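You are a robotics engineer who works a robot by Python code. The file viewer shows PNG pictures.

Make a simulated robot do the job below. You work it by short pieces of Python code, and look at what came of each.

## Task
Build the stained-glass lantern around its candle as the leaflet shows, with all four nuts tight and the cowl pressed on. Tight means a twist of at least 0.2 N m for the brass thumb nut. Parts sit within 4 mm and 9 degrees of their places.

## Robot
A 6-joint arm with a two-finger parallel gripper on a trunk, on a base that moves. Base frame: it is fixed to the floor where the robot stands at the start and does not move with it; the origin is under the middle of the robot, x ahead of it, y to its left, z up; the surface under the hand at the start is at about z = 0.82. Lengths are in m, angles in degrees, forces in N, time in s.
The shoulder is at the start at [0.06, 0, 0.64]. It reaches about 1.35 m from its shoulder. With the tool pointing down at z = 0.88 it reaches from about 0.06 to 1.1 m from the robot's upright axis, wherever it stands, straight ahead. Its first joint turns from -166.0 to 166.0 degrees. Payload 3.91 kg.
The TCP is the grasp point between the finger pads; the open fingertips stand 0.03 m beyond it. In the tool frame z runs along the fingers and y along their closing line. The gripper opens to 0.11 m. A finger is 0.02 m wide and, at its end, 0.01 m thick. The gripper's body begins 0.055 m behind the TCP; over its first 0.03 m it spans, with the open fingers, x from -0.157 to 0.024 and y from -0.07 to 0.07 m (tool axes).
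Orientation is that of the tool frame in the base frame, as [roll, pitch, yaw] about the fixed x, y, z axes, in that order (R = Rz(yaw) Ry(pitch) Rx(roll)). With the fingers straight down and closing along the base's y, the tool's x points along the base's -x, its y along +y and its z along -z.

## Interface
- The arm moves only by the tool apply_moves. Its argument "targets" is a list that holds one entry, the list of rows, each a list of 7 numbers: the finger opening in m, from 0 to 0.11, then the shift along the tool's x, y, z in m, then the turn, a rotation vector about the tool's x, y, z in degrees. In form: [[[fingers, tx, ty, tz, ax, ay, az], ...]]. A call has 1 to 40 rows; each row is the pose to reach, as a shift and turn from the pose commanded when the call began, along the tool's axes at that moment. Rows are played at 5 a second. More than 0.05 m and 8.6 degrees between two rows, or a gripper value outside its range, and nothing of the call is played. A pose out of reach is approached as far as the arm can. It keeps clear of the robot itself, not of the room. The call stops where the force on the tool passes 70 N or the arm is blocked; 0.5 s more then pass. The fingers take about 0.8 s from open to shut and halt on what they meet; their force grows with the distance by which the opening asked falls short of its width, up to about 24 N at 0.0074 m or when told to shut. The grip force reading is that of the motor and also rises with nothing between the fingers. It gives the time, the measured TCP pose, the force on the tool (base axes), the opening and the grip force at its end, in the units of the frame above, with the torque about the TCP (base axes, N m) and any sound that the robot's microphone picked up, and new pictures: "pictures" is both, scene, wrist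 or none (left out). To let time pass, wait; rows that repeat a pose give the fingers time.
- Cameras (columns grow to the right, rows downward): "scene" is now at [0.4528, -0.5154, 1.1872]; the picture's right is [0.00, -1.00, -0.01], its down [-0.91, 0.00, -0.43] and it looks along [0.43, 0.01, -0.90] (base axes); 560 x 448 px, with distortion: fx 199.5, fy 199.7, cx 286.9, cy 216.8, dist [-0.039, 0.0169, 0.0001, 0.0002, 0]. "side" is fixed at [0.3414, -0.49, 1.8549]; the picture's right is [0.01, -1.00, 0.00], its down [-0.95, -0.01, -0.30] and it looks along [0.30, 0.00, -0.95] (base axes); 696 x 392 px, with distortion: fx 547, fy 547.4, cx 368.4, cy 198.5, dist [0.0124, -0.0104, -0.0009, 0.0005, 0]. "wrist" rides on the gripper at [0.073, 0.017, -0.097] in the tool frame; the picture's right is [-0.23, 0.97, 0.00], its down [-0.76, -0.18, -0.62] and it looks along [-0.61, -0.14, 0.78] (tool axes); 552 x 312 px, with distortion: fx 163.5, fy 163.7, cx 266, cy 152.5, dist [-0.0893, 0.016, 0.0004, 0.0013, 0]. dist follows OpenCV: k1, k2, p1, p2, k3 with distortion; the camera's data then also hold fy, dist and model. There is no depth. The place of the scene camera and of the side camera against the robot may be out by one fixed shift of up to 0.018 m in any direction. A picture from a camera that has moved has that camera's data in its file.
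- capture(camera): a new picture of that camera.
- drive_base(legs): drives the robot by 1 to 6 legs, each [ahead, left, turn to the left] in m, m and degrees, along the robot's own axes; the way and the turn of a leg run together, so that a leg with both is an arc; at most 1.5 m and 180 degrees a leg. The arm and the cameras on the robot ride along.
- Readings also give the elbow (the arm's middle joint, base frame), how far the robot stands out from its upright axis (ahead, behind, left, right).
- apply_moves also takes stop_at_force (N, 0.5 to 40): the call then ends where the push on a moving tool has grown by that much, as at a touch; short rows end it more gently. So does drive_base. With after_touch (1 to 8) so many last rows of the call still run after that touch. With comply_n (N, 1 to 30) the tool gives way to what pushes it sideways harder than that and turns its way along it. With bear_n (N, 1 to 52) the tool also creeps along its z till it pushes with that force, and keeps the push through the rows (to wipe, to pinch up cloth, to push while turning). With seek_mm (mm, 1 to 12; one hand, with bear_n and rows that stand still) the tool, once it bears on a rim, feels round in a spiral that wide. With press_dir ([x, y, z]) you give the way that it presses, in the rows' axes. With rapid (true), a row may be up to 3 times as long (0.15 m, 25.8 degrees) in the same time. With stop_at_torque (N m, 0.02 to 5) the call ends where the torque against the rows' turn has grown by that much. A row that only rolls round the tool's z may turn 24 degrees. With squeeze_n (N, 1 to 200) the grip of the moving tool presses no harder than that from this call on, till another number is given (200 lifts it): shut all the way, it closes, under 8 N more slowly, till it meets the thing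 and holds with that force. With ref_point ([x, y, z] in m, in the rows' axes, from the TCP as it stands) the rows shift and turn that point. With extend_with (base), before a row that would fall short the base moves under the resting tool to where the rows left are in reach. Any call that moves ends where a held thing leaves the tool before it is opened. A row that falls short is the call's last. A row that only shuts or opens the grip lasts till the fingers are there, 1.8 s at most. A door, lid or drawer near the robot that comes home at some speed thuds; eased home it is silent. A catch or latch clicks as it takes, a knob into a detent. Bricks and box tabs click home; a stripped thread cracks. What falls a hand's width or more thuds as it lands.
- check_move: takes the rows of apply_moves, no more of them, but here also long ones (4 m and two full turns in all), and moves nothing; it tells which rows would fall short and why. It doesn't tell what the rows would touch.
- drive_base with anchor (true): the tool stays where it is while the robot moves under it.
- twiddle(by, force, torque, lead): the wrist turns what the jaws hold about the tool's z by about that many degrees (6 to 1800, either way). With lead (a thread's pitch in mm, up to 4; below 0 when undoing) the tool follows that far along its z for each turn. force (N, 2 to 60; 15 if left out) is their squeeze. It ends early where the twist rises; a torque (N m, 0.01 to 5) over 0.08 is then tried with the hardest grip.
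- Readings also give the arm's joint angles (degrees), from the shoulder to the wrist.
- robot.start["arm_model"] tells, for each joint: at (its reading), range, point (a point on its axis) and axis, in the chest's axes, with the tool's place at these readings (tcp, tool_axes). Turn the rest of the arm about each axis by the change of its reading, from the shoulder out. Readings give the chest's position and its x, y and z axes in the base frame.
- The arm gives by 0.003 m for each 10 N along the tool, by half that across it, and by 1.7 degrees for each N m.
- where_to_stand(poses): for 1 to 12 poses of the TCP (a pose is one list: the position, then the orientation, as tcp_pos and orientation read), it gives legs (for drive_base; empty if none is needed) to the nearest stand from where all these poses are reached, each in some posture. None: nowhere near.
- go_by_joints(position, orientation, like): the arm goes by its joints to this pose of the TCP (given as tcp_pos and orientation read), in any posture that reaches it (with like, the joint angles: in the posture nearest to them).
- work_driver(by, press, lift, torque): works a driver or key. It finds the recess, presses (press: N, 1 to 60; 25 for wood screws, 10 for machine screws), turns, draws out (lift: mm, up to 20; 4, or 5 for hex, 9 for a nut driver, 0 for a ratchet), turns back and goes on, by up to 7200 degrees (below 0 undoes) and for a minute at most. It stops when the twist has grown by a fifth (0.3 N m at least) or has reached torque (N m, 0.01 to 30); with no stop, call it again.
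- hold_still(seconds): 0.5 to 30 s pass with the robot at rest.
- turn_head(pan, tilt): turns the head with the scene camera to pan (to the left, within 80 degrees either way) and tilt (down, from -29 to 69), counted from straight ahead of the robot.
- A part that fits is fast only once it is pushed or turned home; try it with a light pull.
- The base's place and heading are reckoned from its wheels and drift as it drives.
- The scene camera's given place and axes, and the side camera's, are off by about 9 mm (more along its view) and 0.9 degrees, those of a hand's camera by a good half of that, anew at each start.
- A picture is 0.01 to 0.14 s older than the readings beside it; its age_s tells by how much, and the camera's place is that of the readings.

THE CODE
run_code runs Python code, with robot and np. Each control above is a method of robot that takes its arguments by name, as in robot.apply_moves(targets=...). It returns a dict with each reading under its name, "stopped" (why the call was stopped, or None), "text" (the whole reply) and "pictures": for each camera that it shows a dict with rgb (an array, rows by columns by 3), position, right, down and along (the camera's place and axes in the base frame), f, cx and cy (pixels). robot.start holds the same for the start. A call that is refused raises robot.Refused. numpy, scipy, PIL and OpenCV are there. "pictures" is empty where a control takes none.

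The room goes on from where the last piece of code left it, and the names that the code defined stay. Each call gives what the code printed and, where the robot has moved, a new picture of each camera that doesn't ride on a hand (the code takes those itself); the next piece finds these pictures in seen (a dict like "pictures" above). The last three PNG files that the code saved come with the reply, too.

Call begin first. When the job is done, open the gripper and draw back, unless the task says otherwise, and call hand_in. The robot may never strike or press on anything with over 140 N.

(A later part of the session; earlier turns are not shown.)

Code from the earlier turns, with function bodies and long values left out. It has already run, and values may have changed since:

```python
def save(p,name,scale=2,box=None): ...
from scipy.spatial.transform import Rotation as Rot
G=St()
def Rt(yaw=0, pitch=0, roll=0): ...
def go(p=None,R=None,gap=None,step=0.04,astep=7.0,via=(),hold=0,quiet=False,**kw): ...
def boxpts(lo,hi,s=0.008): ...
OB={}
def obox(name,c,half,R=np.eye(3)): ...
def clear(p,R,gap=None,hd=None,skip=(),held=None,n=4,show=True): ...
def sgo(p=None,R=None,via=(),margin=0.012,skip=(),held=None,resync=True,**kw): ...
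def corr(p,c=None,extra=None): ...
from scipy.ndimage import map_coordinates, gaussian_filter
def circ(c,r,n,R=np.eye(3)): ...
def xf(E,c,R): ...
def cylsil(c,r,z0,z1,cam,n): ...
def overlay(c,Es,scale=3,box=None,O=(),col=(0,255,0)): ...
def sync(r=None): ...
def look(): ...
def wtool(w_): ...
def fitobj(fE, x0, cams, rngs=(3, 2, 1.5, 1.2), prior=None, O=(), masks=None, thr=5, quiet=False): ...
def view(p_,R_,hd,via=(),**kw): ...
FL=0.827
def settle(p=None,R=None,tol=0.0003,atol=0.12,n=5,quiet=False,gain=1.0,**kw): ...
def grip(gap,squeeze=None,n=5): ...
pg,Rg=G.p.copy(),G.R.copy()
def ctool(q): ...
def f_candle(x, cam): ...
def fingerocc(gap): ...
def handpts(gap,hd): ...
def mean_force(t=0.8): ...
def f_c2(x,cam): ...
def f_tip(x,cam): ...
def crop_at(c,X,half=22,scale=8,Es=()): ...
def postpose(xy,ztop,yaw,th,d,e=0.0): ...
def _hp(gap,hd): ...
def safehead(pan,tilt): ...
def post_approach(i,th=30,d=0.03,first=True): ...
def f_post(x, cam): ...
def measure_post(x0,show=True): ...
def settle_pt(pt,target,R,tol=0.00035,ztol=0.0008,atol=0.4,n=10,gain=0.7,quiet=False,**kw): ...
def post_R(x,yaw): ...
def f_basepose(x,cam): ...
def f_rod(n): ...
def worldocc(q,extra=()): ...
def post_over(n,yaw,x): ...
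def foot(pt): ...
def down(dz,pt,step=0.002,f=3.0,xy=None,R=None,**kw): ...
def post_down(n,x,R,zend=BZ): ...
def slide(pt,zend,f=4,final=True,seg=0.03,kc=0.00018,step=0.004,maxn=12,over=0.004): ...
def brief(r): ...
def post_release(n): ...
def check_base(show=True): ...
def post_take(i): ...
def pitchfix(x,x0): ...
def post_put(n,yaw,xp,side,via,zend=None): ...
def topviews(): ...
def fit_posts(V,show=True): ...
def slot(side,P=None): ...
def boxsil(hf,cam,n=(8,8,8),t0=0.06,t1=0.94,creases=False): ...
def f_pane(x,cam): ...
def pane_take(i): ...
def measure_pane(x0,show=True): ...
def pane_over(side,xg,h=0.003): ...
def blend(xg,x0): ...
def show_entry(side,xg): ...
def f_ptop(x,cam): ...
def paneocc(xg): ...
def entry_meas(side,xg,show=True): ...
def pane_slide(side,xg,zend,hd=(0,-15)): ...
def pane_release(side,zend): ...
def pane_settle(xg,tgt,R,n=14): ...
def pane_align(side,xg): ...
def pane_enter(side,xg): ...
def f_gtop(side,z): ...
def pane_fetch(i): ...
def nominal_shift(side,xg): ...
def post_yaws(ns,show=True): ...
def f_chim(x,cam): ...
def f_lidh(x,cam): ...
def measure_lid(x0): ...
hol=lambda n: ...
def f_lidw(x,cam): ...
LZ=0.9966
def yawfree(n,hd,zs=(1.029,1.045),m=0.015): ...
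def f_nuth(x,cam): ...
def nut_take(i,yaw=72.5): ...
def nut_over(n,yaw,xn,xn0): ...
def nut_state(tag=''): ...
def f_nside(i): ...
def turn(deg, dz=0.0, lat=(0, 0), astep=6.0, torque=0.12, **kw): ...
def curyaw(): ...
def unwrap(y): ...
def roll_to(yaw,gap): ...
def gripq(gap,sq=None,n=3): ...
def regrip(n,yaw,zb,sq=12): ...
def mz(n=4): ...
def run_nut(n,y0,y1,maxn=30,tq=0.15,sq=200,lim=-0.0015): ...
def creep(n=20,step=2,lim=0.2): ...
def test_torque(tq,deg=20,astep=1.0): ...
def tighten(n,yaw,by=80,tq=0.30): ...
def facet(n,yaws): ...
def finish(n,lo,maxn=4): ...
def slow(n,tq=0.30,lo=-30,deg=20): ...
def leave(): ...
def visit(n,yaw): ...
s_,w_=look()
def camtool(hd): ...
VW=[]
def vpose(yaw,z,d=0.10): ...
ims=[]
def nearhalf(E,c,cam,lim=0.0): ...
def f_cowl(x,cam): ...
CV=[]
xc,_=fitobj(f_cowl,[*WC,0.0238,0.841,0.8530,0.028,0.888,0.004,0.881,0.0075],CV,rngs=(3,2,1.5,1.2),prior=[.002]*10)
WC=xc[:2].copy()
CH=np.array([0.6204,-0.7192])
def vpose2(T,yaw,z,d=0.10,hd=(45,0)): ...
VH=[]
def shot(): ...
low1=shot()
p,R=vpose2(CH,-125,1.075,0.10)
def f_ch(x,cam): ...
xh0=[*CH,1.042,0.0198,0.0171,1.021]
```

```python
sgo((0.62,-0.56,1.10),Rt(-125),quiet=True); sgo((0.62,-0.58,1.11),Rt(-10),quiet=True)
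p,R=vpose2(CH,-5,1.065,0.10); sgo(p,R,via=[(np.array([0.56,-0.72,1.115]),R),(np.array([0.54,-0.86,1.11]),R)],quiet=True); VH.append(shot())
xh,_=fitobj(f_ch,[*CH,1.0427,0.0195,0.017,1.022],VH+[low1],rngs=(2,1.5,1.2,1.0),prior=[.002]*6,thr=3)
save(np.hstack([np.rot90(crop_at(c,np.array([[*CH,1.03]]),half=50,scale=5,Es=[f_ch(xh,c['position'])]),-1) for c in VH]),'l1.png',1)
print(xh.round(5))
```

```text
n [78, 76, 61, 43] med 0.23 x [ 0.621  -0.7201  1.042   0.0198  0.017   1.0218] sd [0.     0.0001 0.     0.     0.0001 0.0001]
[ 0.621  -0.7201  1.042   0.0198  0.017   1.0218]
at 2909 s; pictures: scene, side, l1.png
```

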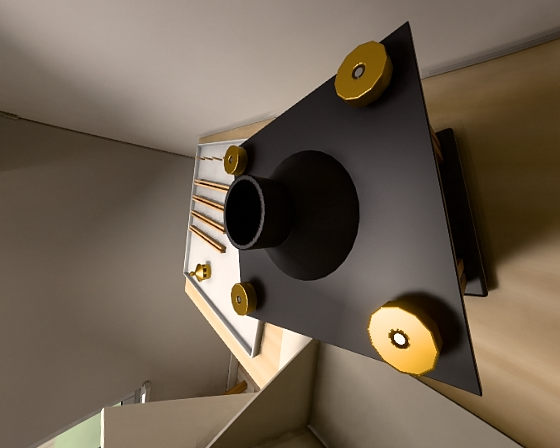

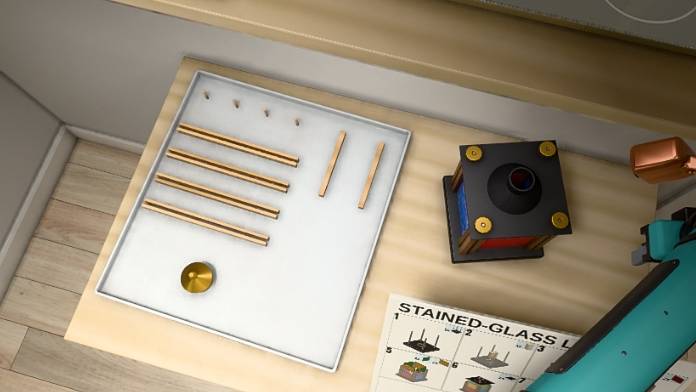

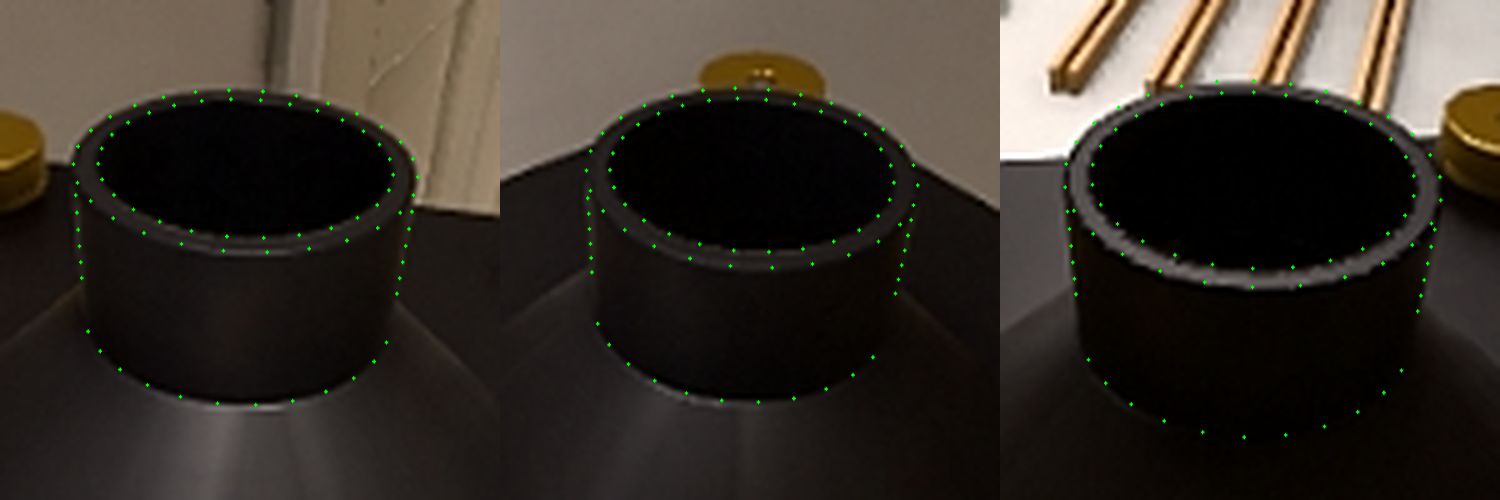

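```python
CH=xh[:2].copy(); R=Rt(-15)
sgo((0.60,-0.50,1.11),R,via=[(np.array([0.54,-0.86,1.115]),G.R),(np.array([0.57,-0.72,1.118]),G.R)],quiet=True)
sgo([*WC,1.0],R,via=[(np.array([0.56,-0.36,1.08]),R)],gap=0.074,quiet=True); safehead(0,15)
pg=np.array([*WC,0.871])
print(clear(pg,R,gap=0.074,show=False)[:5])
sgo(pg+[0,0,0.05],R,quiet=True); settle(pg+[0,0,0.025],R,tol=0.001,atol=1,n=3)
sgo(pg,R,skip=[('fingers','cowl')],step=0.004,quiet=True,stop_at_force=3,margin=0.006)
settle(pg,R,tol=0.0003,atol=0.25,gain=0.7,n=10)
s_,w_=look(); ims=[]
for q in (s_,w_):
    c=corr(q); E=[circ([*WC,0.8535],0.028,40),nearhalf(circ([*WC,FL],0.0235,40),WC,c['position'],0.2)]
    ims.append(overlay(c,E,2))
save(ims[0],'l1.png',1); save(ims[1],'l2.png',1)
```

```text
Traceback (most recent call last):
  File "code142", line 2, in <module>
    sgo((0.60,-0.50,1.11),R,via=[(np.array([0.54,-0.86,1.115]),G.R),(np.array([0.57,-0.72,1.118]),G.R)],quiet=True)
    ~~~^^^^^^^^^^^^^^^^^^^^^^^^^^^^^^^^^^^^^^^^^^^^^^^^^^^^^^^^^^^^^^^^^^^^^^^^^^^^^^^^^^^^^^^^^^^^^^^^^^^^^^^^^^^^
  File "code12", line 75, in sgo
    if out[0][0]<margin: raise RuntimeError('too near: %s'%out[:4])
                         ^^^^^^^^^^^^^^^^^^^^^^^^^^^^^^^^^^^^^^^^^^
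RuntimeError: too near: [(0.0082, 'wrist', 'brk0'), (0.0085, 'forearm', 'brk0'), (0.014, 'wrist', 'lamp'), (0.0145, 'forearm', 'lamp')]
at 2909 s; pictures: none, as the robot has not moved
```

```python
print(OB['brk0'],OB['lamp'],OB['brk1'])
sgo((0.60,-0.50,1.09),R,via=[(np.array([0.53,-0.86,1.095]),G.R),(np.array([0.555,-0.72,1.095]),G.R)],quiet=True)
sgo([*WC,1.0],R,via=[(np.array([0.56,-0.36,1.08]),R)],gap=0.074,quiet=True); safehead(0,15)
pg=np.array([*WC,0.871])
print(clear(pg,R,gap=0.074,show=False)[:5])
sgo(pg+[0,0,0.05],R,quiet=True); settle(pg+[0,0,0.025],R,tol=0.001,atol=1,n=3)
sgo(pg,R,skip=[('fingers','cowl')],step=0.004,quiet=True,stop_at_force=3,margin=0.006)
settle(pg,R,tol=0.0003,atol=0.25,gain=0.7,n=10)
s_,w_=look(); ims=[]
for q in (s_,w_):
    c=corr(q); E=[circ([*WC,0.8535],0.028,40),nearhalf(circ([*WC,FL],0.0235,40),WC,c['position'],0.2)]
    ims.append(overlay(c,E,2))
save(ims[0],'l1.png',1); save(ims[1],'l2.png',1)
```

```text
(array([ 0.6761, -0.7902,  1.391 ]), array([0.11 , 0.008, 0.011]), array([[ 0.967 ,  0.2546,  0.    ],
       [-0.2546,  0.967 , -0.    ],
       [-0.    ,  0.    ,  1.    ]])) (array([ 0.6434, -0.4155,  1.396 ]), array([0.022, 0.305, 0.009]), array([[ 0.967 ,  0.2546,  0.    ],
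       [-0.2546,  0.967 , -0.    ],
       [-0.    ,  0.    ,  1.    ]])) (array([ 0.8541, -0.1142,  1.391 ]), array([0.11 , 0.008, 0.011]), array([[ 0.967 ,  0.2546,  0.    ],
       [-0.2546,  0.967 , -0.    ],
       [-0.    ,  0.    ,  1.    ]]))
[(0.0049, 'fingers', 'cowl'), (0.0185, 'head', 'cowl'), (0.019, 'fingers', 'table'), (0.043, 'body', 'cowl'), (0.0497, 'head', 'table')]
Traceback (most recent call last):
  File "code143", line 6, in <module>
    sgo(pg+[0,0,0.05],R,quiet=True); settle(pg+[0,0,0.025],R,tol=0.001,atol=1,n=3)
    ~~~^^^^^^^^^^^^^^^^^^^^^^^^^^^^
  File "code12", line 75, in sgo
    if out[0][0]<margin: raise RuntimeError('too near: %s'%out[:4])
                         ^^^^^^^^^^^^^^^^^^^^^^^^^^^^^^^^^^^^^^^^^^
RuntimeError: too near: [(0.0095, 'fingers', 'cowl'), (0.0556, 'head', 'cowl'), (0.069, 'fingers', 'table'), (0.093, 'body', 'cowl')]
at 2917 s; pictures: scene, side
```

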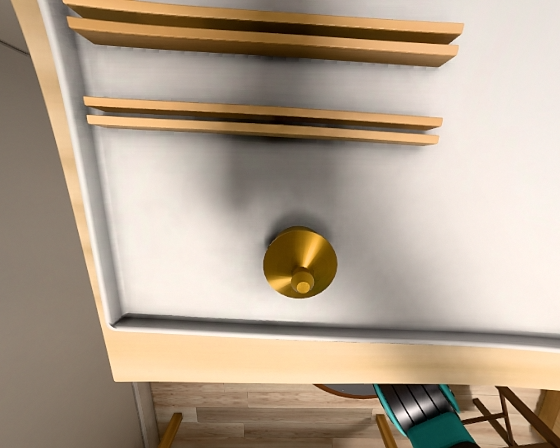

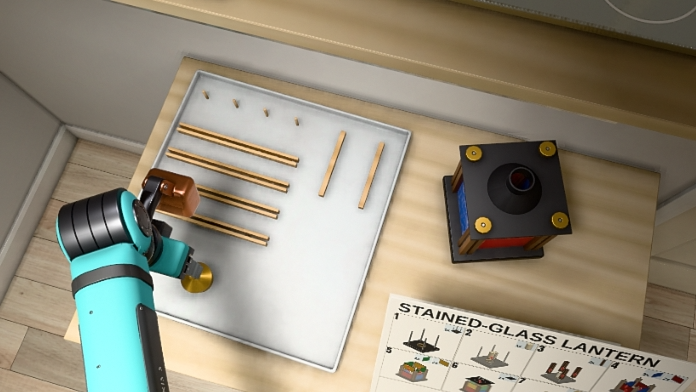

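```python
sk=[('fingers','cowl')]
sgo(pg+[0,0,0.05],R,quiet=True,skip=sk); settle(pg+[0,0,0.025],R,tol=0.001,atol=1,n=3)
sgo(pg,R,skip=sk,step=0.004,quiet=True,stop_at_force=3,margin=0.006)
settle(pg,R,tol=0.0003,atol=0.25,gain=0.7,n=10)
s_,w_=look(); ims=[]
for q in (s_,w_):
    c=corr(q); E=[circ([*WC,0.8535],0.028,40),nearhalf(circ([*WC,FL],0.0235,40),WC,c['position'],0.2)]
    ims.append(overlay(c,E,2))
save(ims[0],'l1.png',1); save(ims[1],'l2.png',1)
```

```text
settled 2 [ 0.65  0.44 -0.01] ang [ 0.1  -0.11 -0.05]
settled 10 [ 0.25  0.13 -0.3 ] ang [0.03 0.14 0.16]
at 2935 s; pictures: scene, side, l1.png, l2.png
```

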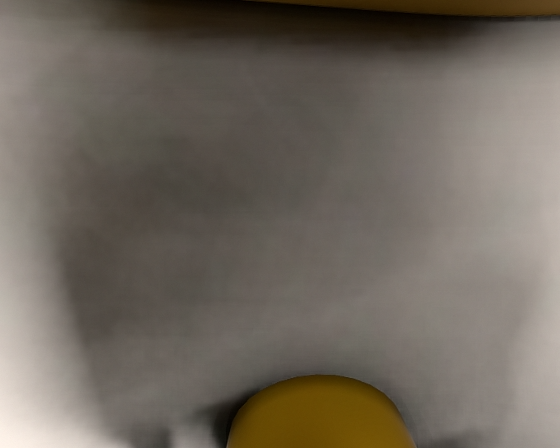

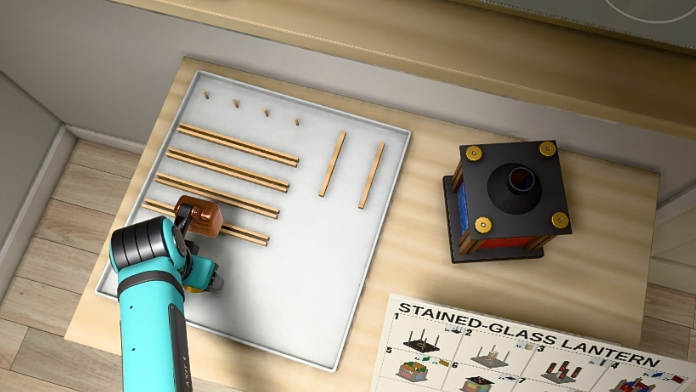

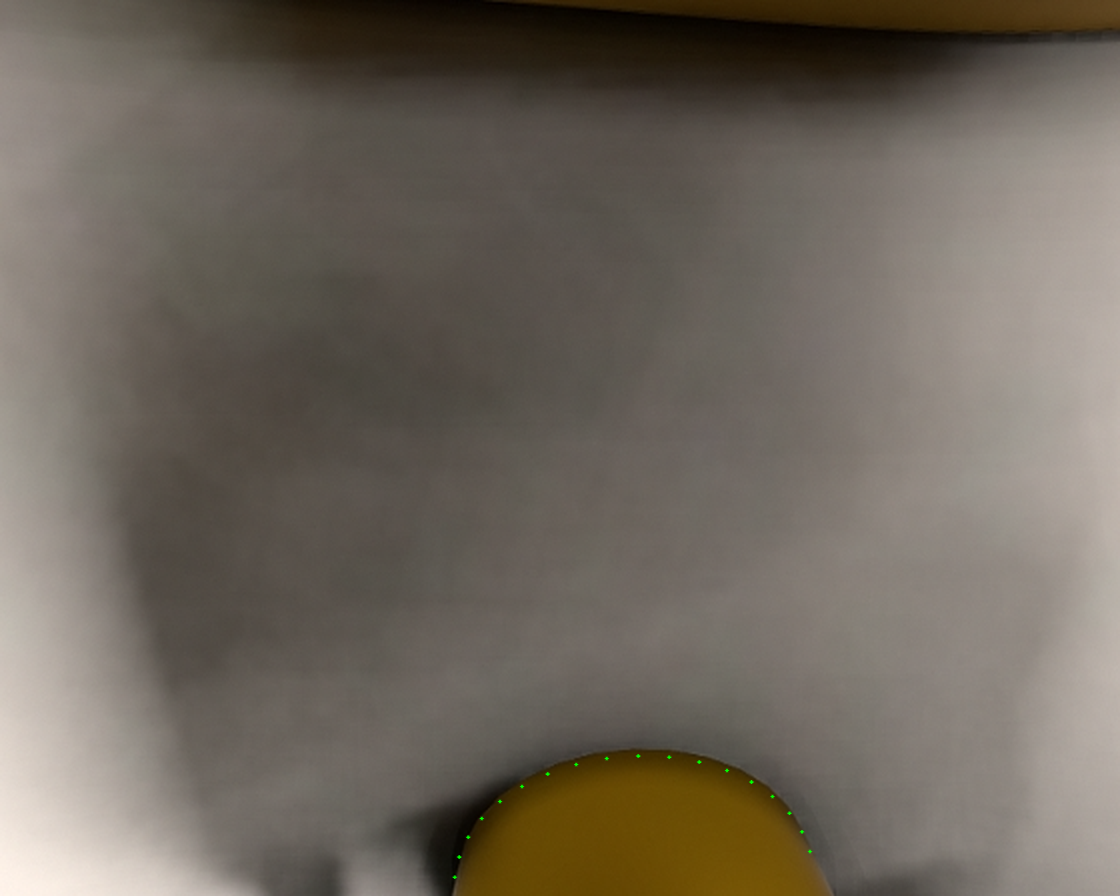

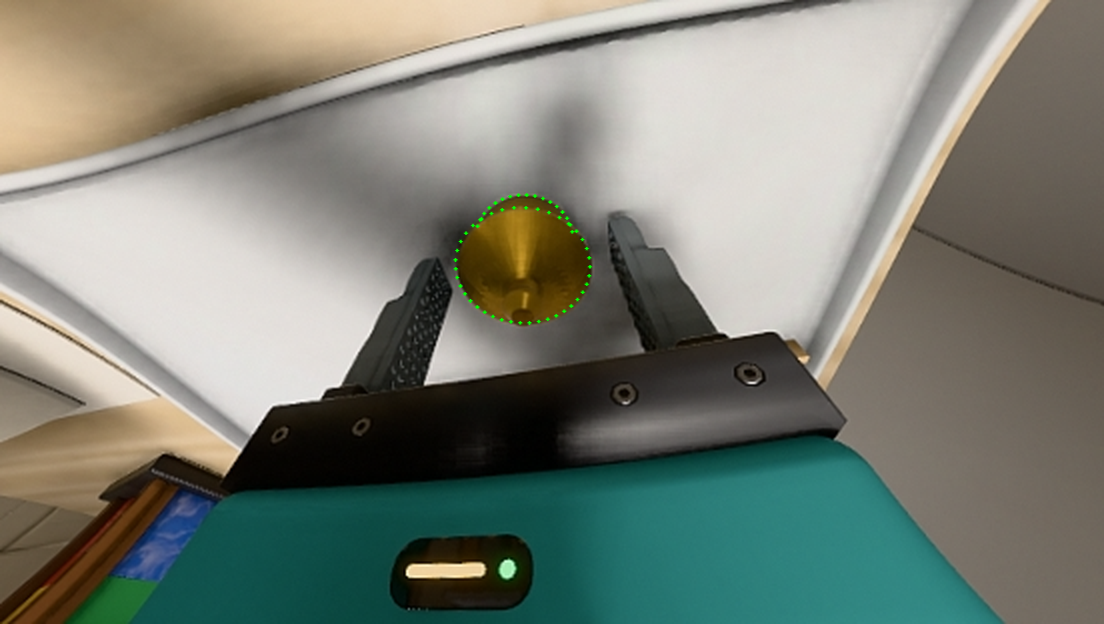

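```python
def f_cwh(x,cam):
    # tool frame; x: skirt-bottom centre xyz, tilt about x and y, skirt r
    Rr=Rot.from_rotvec([x[3],x[4],0]).as_matrix(); cl=Rr.T@(cam-x[:3]); z=np.zeros(2)
    E=np.vstack([nearhalf(circ([0,0,0],x[5],48),z,cl,0.45),circ([0,0,-0.0265],0.028,48),circ([0,0,-0.055],0.004,10)])
    bad=E[:,2]>5; E=xf(E,x[:3],Rr); E[bad,:3]=cam-np.array([0,0,5]); return E
def meas_cowl(x0,prior=(0.001,0.001,0.001,0.03,0.03,0.0004),fn='l1.png'):
    G.last=robot.hold_still(seconds=0.6); s_,w_=look(); cs_,cw_=ctool(s_),ctool(w_)
    for c in (cs_,cw_): c['blur']=gaussian_filter(c['rgb'].astype(float),(0.5,0.5,0))
    x,_=fitobj(f_cwh,x0,[cs_,cw_],prior=prior,O=fingerocc(0.056),rngs=(4,3,2,1.5))
    a=overlay(cs_,[f_cwh(x,cs_['position'])],3,(200,328,440,448),O=fingerocc(0.056)); b=overlay(cw_,[f_cwh(x,cw_['position'])],8,(215,85,305,175),O=fingerocc(0.056))
    save(np.vstack([a,b]),fn,1); return x
grip(0.0,5,8); sync()
x0=np.r_[G.R.T@(np.array([*WC,FL])-G.p),Rot.from_matrix(G.R.T@R).as_rotvec()[:2],0.0237]; print('expected',x0)
grip(0.0,200,3); xa=meas_cowl(x0,fn='l1.png')
OB.pop('cowl'); sync(); go(G.p+[0,0,0.03],step=0.006); sgo(G.p+[0,0,0.06],quiet=True)
xb=meas_cowl(xa,fn='l2.png')
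```

```text
t 2937.9 tcp [ 0.5008 -0.1762  0.8716] F [1.7, -0.8, 0.5] M [-0.02, 0.01, -0.03] gap 0.0553 gf 4.5 | 
expected [-0.0005 -0.0006  0.044  -0.0038 -0.006   0.0237]
t 2938.6 tcp [ 0.5011 -0.1765  0.8716] F [1.3, 0.0, 0.7] M [0.03, -0.01, 0.0] gap 0.0541 gf 22.3 | 
n [12, 68] med 0.15 x [-0.0013  0.0003  0.0439 -0.0025 -0.0062  0.0239] sd [0.0001 0.0002 0.0001 0.0057 0.0046 0.0001]
t 2941.0 tcp [ 0.4995 -0.177   0.9013] F [0.2, 0.2, -1.3] M [-0.03, 0.01, 0.0] gap 0.0541 gf 22.0 | 
n [16, 66] med 0.2 x [-0.0011  0.0002  0.0439  0.0005  0.0006  0.0237] sd [0.0001 0.0001 0.0001 0.0055 0.0046 0.0001]
at 2942 s; pictures: scene, side, l1.png, l2.png
```

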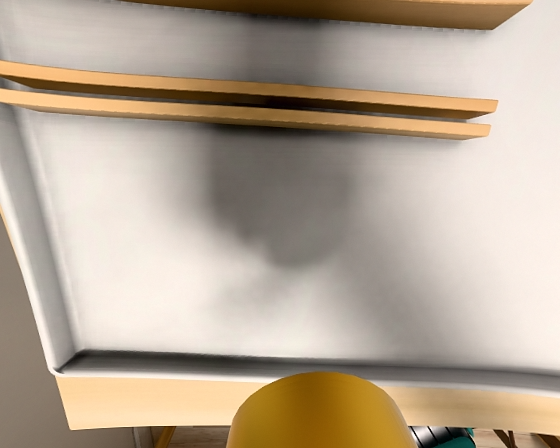

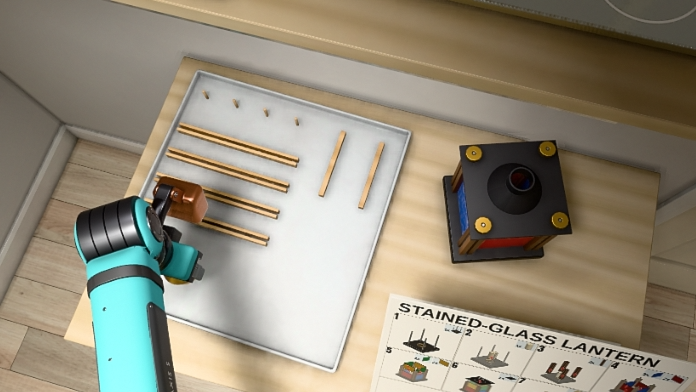

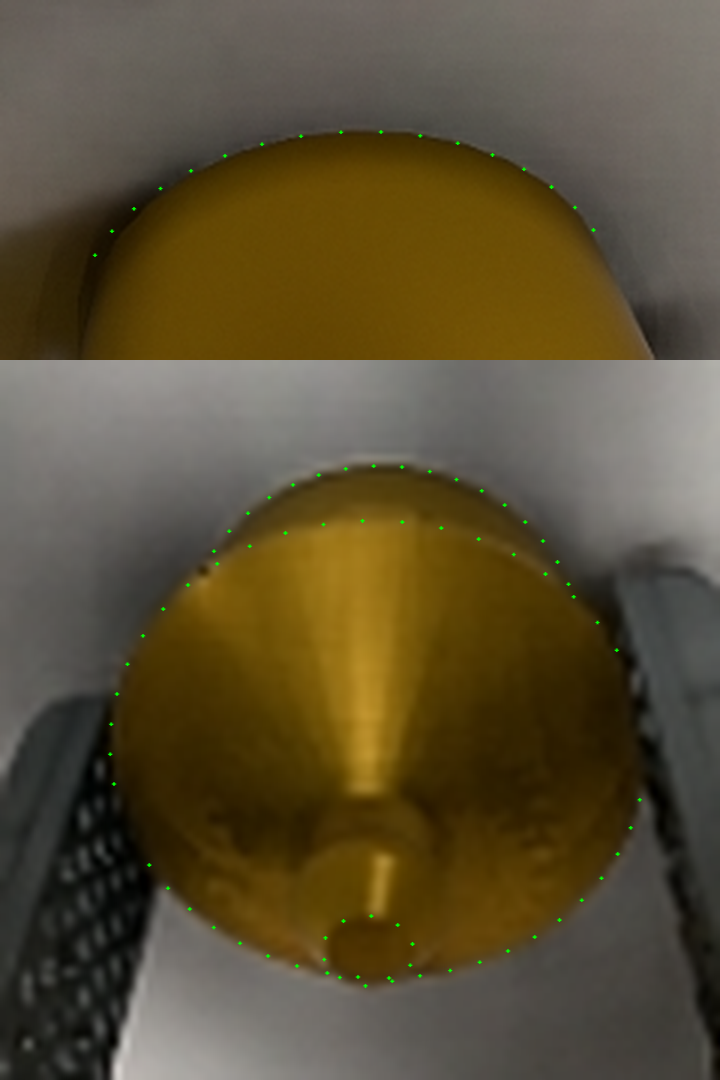

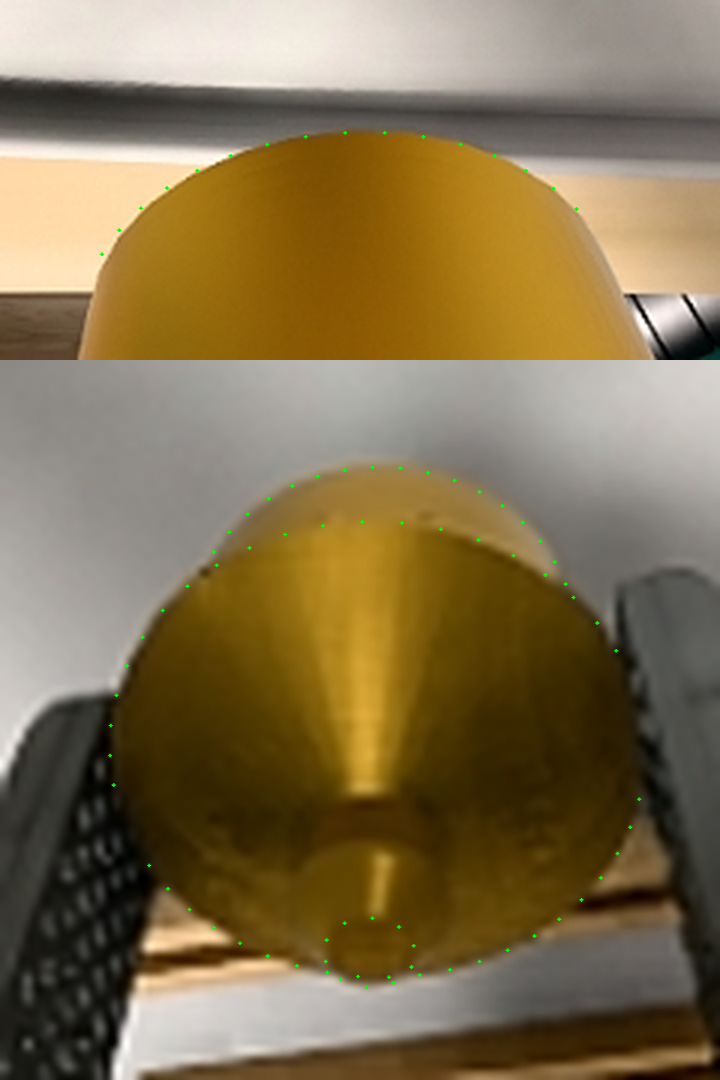

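```python
G.nb=np.array([-0.0010,0.0001,0.0439]); tgt=np.array([*CH,1.042+0.004]); p_=tgt-R@G.nb
held=boxpts([-0.024,-0.024,0.018],[0.024,0.024,0.044])
sgo([p_[0],p_[1],1.102],R,via=[(np.array([0.53,-0.30,1.04]),R),(np.array([0.62,-0.50,1.102]),R)],held=held,quiet=True,margin=0.01,step=0.03)
settle_pt(G.nb,tgt+[0,0,0.005],R,tol=0.001,ztol=0.002,n=3)
settle_pt(G.nb,tgt,R,tol=0.0003,ztol=0.001,atol=0.3,n=14)
G.F0=mean_force(1.5); G.M0=np.array(G.last['moment'])
xc2=meas_cowl(xb,fn='l2.png')
s_,w_=look(); cs_=corr(s_); cw_=corr(w_)
Ec=lambda c:[circ([*CH,1.042],0.0198,40),nearhalf(circ([*CH,1.0218],0.0198,40),CH,c['position'],0.2),nearhalf(circ([*CH,LZ],0.0385,40),CH,c['position'],0.0)]
save(overlay(cs_,Ec(cs_),3,(120,180,520,448)),'l1.png',1)
```

```text
settled 1 [-0.4  -0.27  0.96] ang [ 0.2  -0.09  0.11]
settled 14 [0.16 0.67 0.43] ang [ 0.01 -0.14  0.11]
n [16, 67] med 0.2 x [-0.0012  0.      0.044   0.002  -0.0005  0.0236] sd [0.0001 0.0001 0.0001 0.0048 0.0044 0.0001]
at 2969 s; pictures: scene, side, l2.png, l1.png
```

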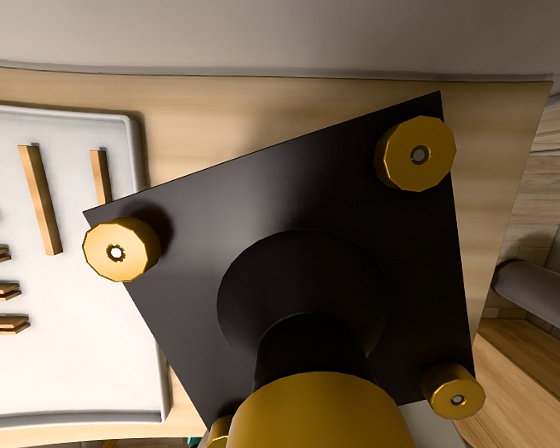

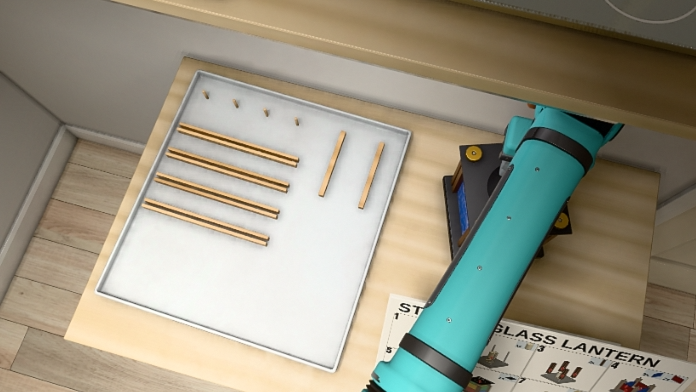

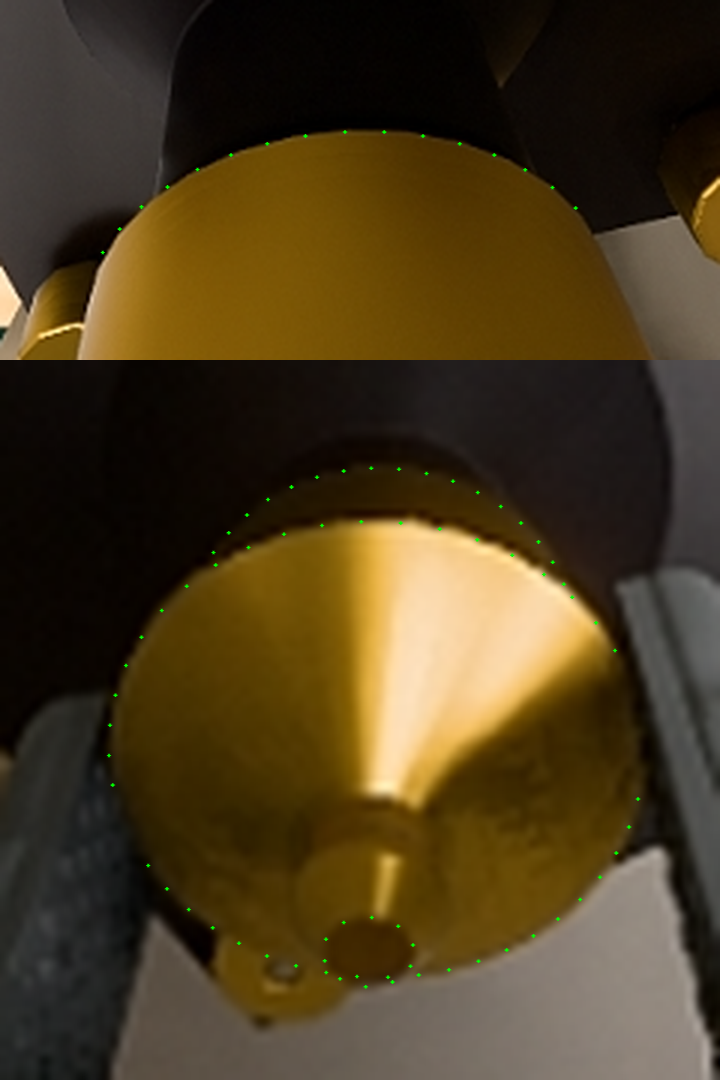

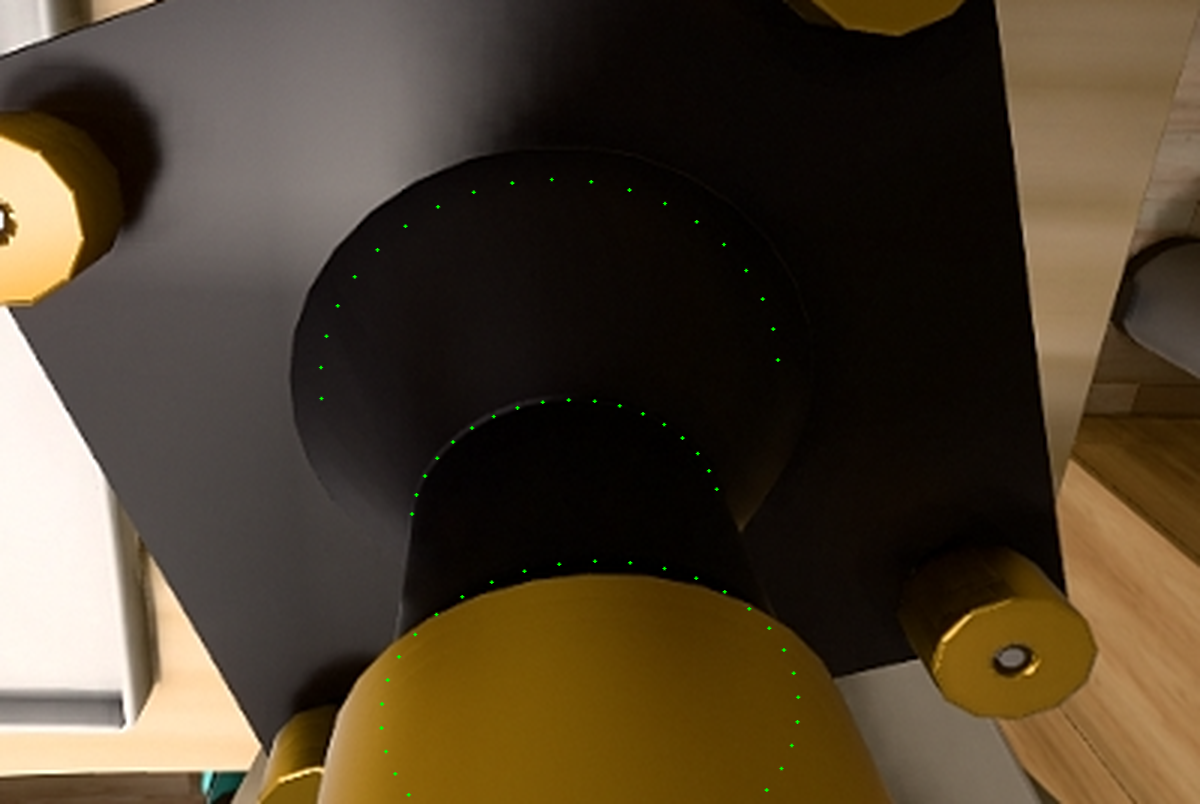

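```python
G.nb=np.array([-0.0011,0.0001,0.0439])
def cst(tag=''):
    F=mean_force(0.8)-G.F0; sync(); b=foot(G.nb)
    print(tag,'bottom-rim mm %.2f'%((b[2]-1.042)*1000),'xy',((b[:2]-CH)*1000).round(2),'dF',F.round(1),'M',G.last['moment'],'gap',G.last['finger_gap']); return F
settle_pt(G.nb,np.array([*CH,1.045]),R,tol=0.0003,ztol=0.001,atol=0.35,n=12,gain=0.5)
G.F0=mean_force(1.2); sync()
r=go(G.p+[0,0,-0.007],step=0.0007,stop_at_force=2.5); print(r['text'].split('\n')[-3:]); cst('a')
```

```text
settled 2 [-0.27 -0.14  0.44] ang [ 0.01 -0.13  0.11]
t 2975.1 tcp [ 0.6202 -0.7181  1.0824] F [0.9, -1.2, -0.9] M [-0.01, -0.07, 0.03] gap 0.0541 gf 22.1 | 
['chest position: [0.0247, -0.342, 0.6398]', 'chest axes: [[0.9676, -0.2524, -0.0039], [0.2524, 0.9676, 0.001], [0.0036, -0.0019, 1.0]]', 'head pan, tilt: [0.0, 14.9]']
a bottom-rim mm -2.88 xy [0.03 0.21] dF [ 1.4 -0.6  0.5] M [-0.03, -0.1, 0.05] gap 0.0541
at 2976 s; pictures: scene, side
```

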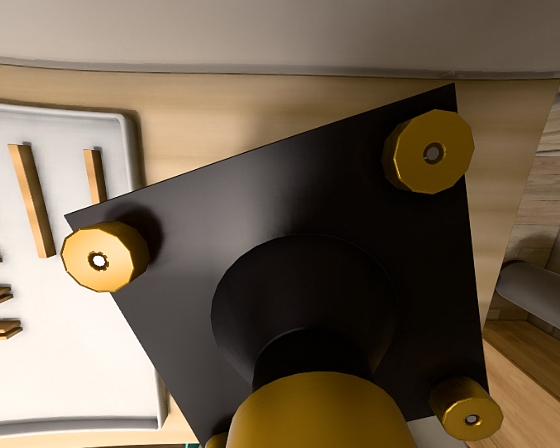

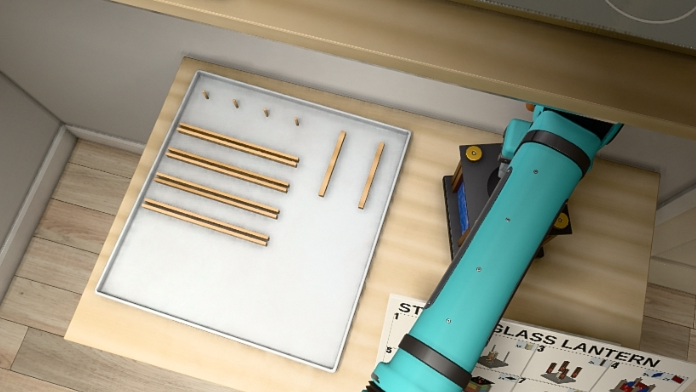

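```python
def extra(r): return [l for l in r['text'].split('\n') if not any(l.startswith(k) for k in ('clock','tcp_pos','orient','wrist_f','moment','finger_gap','grasp_f','joint','elbow','robot x','stands','chest','head pan','mean force'))]
for k in range(4):
    r=go(G.p+[0,0,-0.004],step=0.0007,stop_at_force=6,quiet=True); print(extra(r)); F=cst('k%d'%k)
    if r['stopped'] or F[2]>4: break
```

```text
[]
k0 bottom-rim mm -7.76 xy [-0.16  0.04] dF [-0.1  0.3  0.2] M [-0.01, 0.0, -0.02] gap 0.0541
[]
k1 bottom-rim mm -10.83 xy [-0.04 -0.32] dF [ 0.4  0.  -0.2] M [0.05, 0.02, 0.01] gap 0.0541
t 2982.7 tcp [ 0.6202 -0.7192  1.0732] F [-0.2, -1.2, -1.6] M [-0.02, -0.02, 0.02] gap 0.0541 gf 22.1 | stopped in row 6: the force on the tool changed by as much as was asked
["stopped in row 6: the force on the tool changed by as much as was asked; the commanded pose now lies on the row's line, as far along as the tool got"]
k2 bottom-rim mm -12.08 xy [0.08 0.61] dF [ 0.3 -0.3  0.2] M [-0.02, 0.01, -0.01] gap 0.0541
at 2984 s; pictures: scene, side
```

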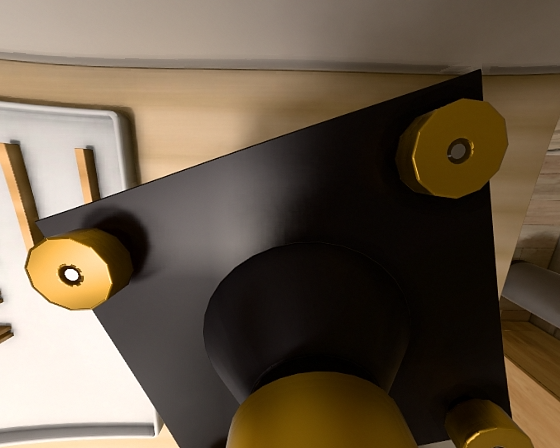

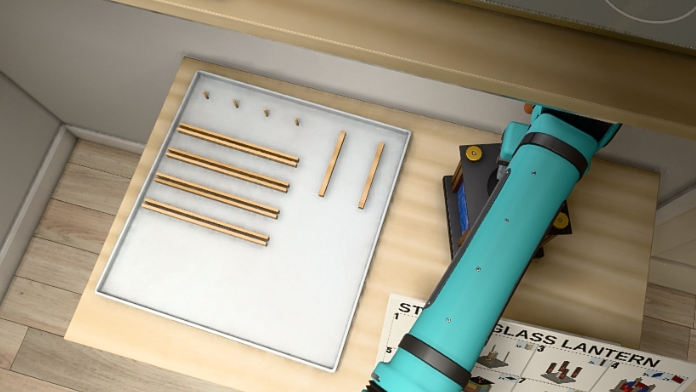

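```python
for k in range(9):
    r=go(G.p+[0,0,-0.001],step=0.0005,hold=1,quiet=True); e=extra(r); F=cst('k%d'%k); print(e,extra(G.last)) if e or extra(G.last) else None
    if r['stopped'] or F[2]>17: break
xc3=meas_cowl(xc2,fn='l2.png')
```

```text
k0 bottom-rim mm -12.54 xy [0.03 0.13] dF [0.4 1.4 3.3] M [0.0, 0.03, -0.02] gap 0.0541
k1 bottom-rim mm -12.62 xy [-0.    0.07] dF [ 0.5 -0.3  6.9] M [-0.1, 0.08, 0.04] gap 0.0541
k2 bottom-rim mm -12.63 xy [0.12 0.06] dF [ 0.6 -0.3  9. ] M [-0.1, 0.06, 0.01] gap 0.0541
k3 bottom-rim mm -12.66 xy [0.08 0.07] dF [ 0.5 -0.7 11.6] M [-0.1, 0.04, 0.02] gap 0.0541
k4 bottom-rim mm -12.69 xy [ 0.23 -0.04] dF [ 1.  -0.8 14. ] M [-0.12, 0.01, -0.03] gap 0.0541
['heard: snap'] []
k5 bottom-rim mm -12.63 xy [ 0.19 -0.02] dF [ 0.8 -1.1 16.1] M [-0.1, 0.04, 0.0] gap 0.0541
k6 bottom-rim mm -12.93 xy [0.24 0.03] dF [ 0.8 -1.3 17.8] M [-0.03, -0.02, 0.02] gap 0.0541
n [16, 64] med 0.21 x [-0.0011 -0.      0.0437  0.0049  0.0071  0.0236] sd [0.0002 0.0001 0.0001 0.005  0.0047 0.0001]
at 2995 s; pictures: scene, side, l2.png
```

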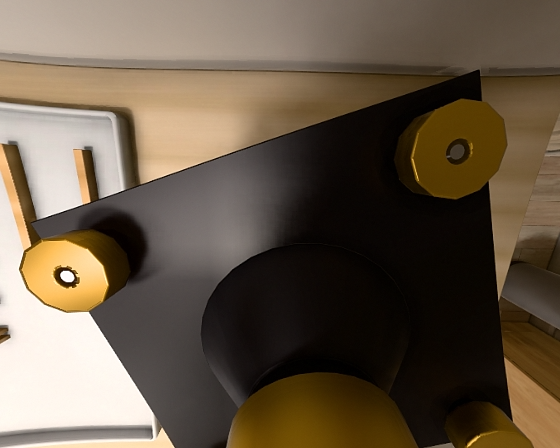

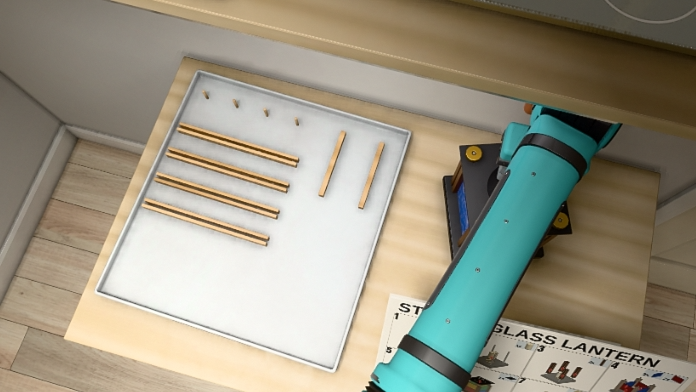

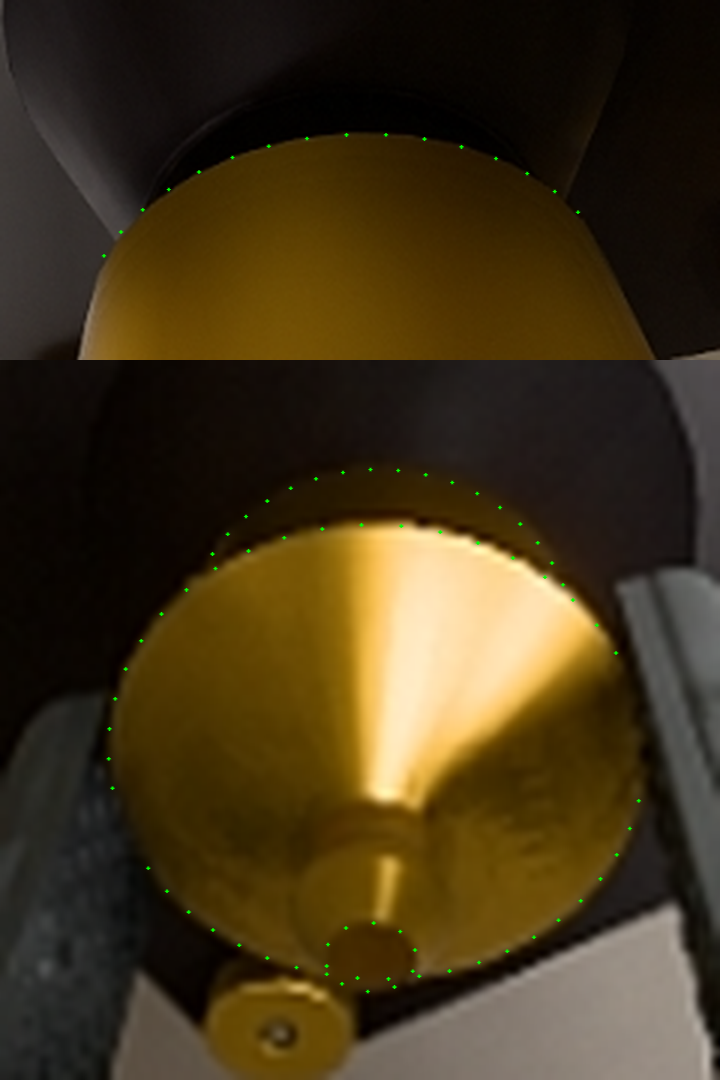

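```python
for k in range(2):
    r=go(G.p+[0,0,-0.001],step=0.0005,hold=1,quiet=True); e=extra(r); F=cst('push%d'%k); print(e) if e else None
for k in range(16):
    r=go(G.p+[0,0,0.0015 if F[2]>7 else 0.0006],step=0.0005,hold=1,quiet=True); e=extra(r); F=cst('up%d'%k); print(e) if e else None
    if r['stopped'] or F[2]<-3.0 or foot(G.nb)[2]>1.042-0.0105: break
```

```text
push0 bottom-rim mm -14.27 xy [0.35 0.08] dF [ 0.7 -1.2 18. ] M [-0.02, -0.01, 0.04] gap 0.0542
push1 bottom-rim mm -14.27 xy [0.36 0.08] dF [ 0.4 -1.4 17.9] M [-0.04, 0.0, 0.03] gap 0.0542
up0 bottom-rim mm -14.35 xy [0.37 0.07] dF [ 0.1 -0.2 13.9] M [-0.06, -0.05, 0.06] gap 0.0542
up1 bottom-rim mm -14.43 xy [ 0.39 -0.04] dF [ 0.1 -0.2 11.4] M [-0.03, -0.02, 0.04] gap 0.0542
up2 bottom-rim mm -14.40 xy [ 0.42 -0.05] dF [-0.6  0.2  8.8] M [-0.07, -0.01, 0.03] gap 0.0542
up3 bottom-rim mm -13.84 xy [ 0.75 -0.3 ] dF [ 1.2 -1.   5.3] M [-0.04, -0.01, 0.02] gap 0.0542
up4 bottom-rim mm -13.84 xy [ 0.75 -0.3 ] dF [ 1.5 -0.5  5.1] M [-0.11, 0.01, 0.02] gap 0.0542
up5 bottom-rim mm -13.91 xy [ 0.79 -0.31] dF [-0.1 -0.   2.6] M [-0.08, 0.01, 0.04] gap 0.0542
up6 bottom-rim mm -13.75 xy [ 0.52 -0.24] dF [-0.3  0.1  2.2] M [-0.06, 0.0, 0.05] gap 0.0542
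up7 bottom-rim mm -13.73 xy [ 0.53 -0.25] dF [-0.7  0.5 -0.2] M [-0.05, 0.0, -0.02] gap 0.0542
up8 bottom-rim mm -13.73 xy [ 0.53 -0.25] dF [-0.6  0.5 -0.9] M [-0.02, 0.01, 0.04] gap 0.0542
up9 bottom-rim mm -13.82 xy [ 0.54 -0.32] dF [-0.6  0.4 -4.3] M [-0.04, 0.01, 0.04] gap 0.0542
at 3014 s; pictures: scene, side
```

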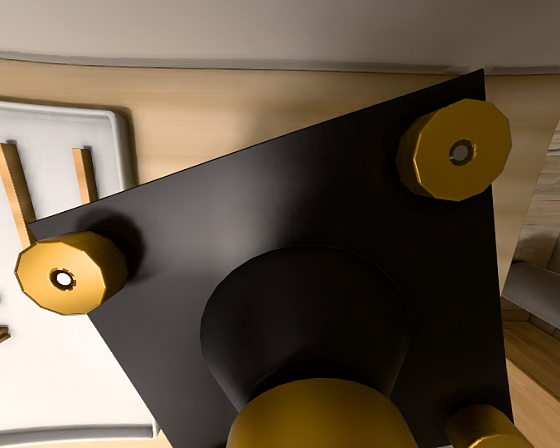

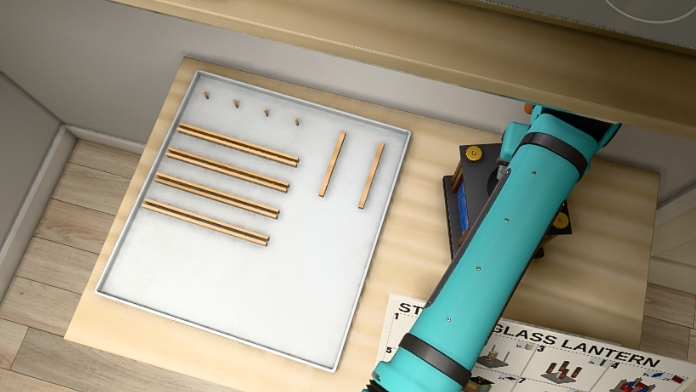

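```python
r=go(G.p+[0,0,-0.0011],step=0.0005,hold=1,quiet=True); cst('unload')
xc4=meas_cowl(xc3,prior=(0.001,0.001,0.002,0.03,0.03,0.0001),fn='l2.png'); sync()
print('cowl bottom world',foot(xc4[:3]), 'depth',foot(xc4[:3])[2]-1.042)
r=grip(0.074,None,6); print(extra(r)); sync()
go(G.p+[0,0,0.012],step=0.004,quiet=True)
obox('cowlL',[*CH,1.0295+0.014],[0.028,0.028,0.014]); obox('knob',[*CH,1.0295+0.041],[0.008,0.008,0.0145]); obox('ccone',[*CH,1.0295+0.031],[0.018,0.018,0.004])
sync(); print(G.p, clear(G.p,G.R,show=False)[:4])
```

```text
unload bottom-rim mm -13.75 xy [ 0.67 -0.2 ] dF [ 3.6 -0.9 -1.3] M [-0.03, -0.01, 0.03] gap 0.0542
n [15, 60] med 0.2 x [-0.0014  0.0001  0.0424  0.0027 -0.0019  0.0236] sd [0.0002 0.0002 0.0001 0.0052 0.005  0.0001]
cowl bottom world [ 0.622  -0.7204  1.0297] depth -0.012277045134352127
t 3018.9 tcp [ 0.621  -0.7201  1.0721] F [-0.6, -0.2, -0.9] M [-0.01, -0.05, 0.0] gap 0.0743 gf 0.0 | 
[]
[ 0.6197 -0.7196  1.0843] [(0.0047, 'fingers', 'cowlL'), (0.0149, 'fingers', 'ccone'), (0.0173, 'fingers', 'chim'), (0.0271, 'fingers', 'knob')]
at 3020 s; pictures: scene, side, l2.png
```

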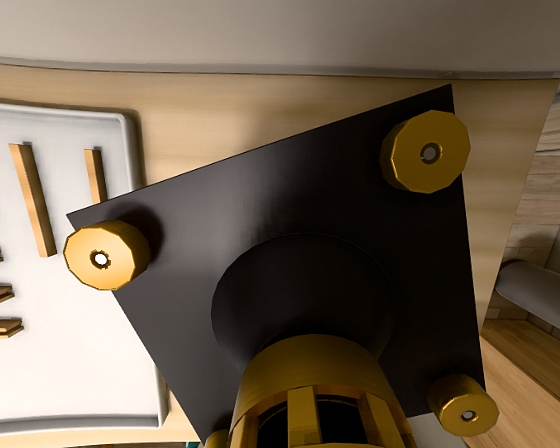

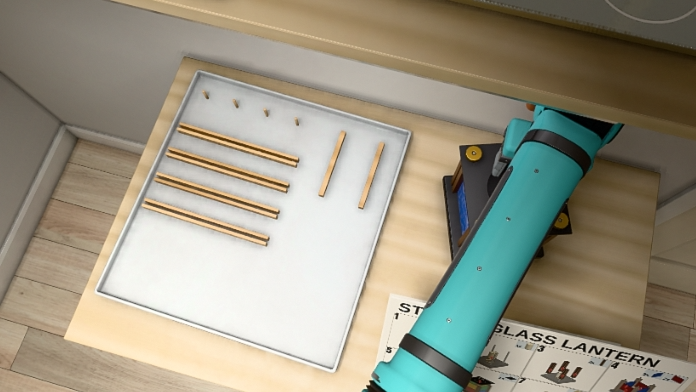

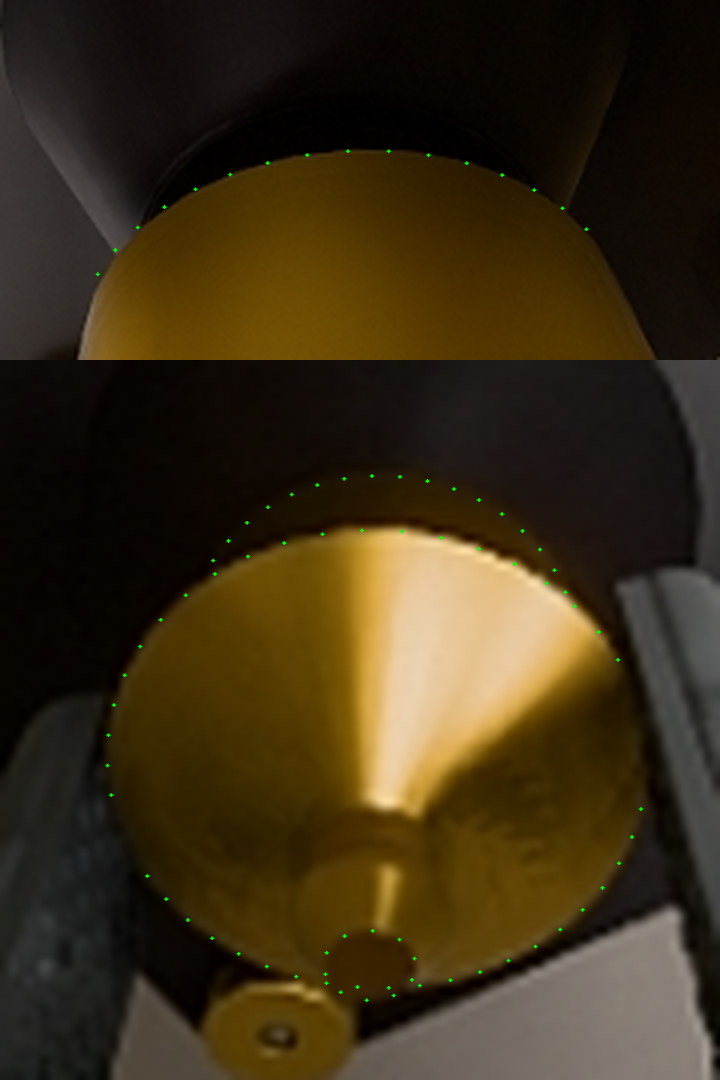

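```python
go([G.p[0],G.p[1],1.108],step=0.005,quiet=True); sync()
pb=G.p+0.06*G.R[:,0]; pb[2]=1.108
sgo(pb,quiet=True,margin=0.010,step=0.015)
sgo((0.58,-0.50,1.108),quiet=True,margin=0.010,step=0.03)
sgo((0.60,-0.40,1.07),Rt(-150),gap=0.04,quiet=True); safehead(45,0)
p,R2=vpose2(CH,-150,1.01,0.17); sgo(p,R2,quiet=True); low2=shot()
save(np.ascontiguousarray(np.rot90(low2['rgb'],-1)),'l2.png',2.2)
```

```text
at 3034 s; pictures: scene, side, l2.png
```

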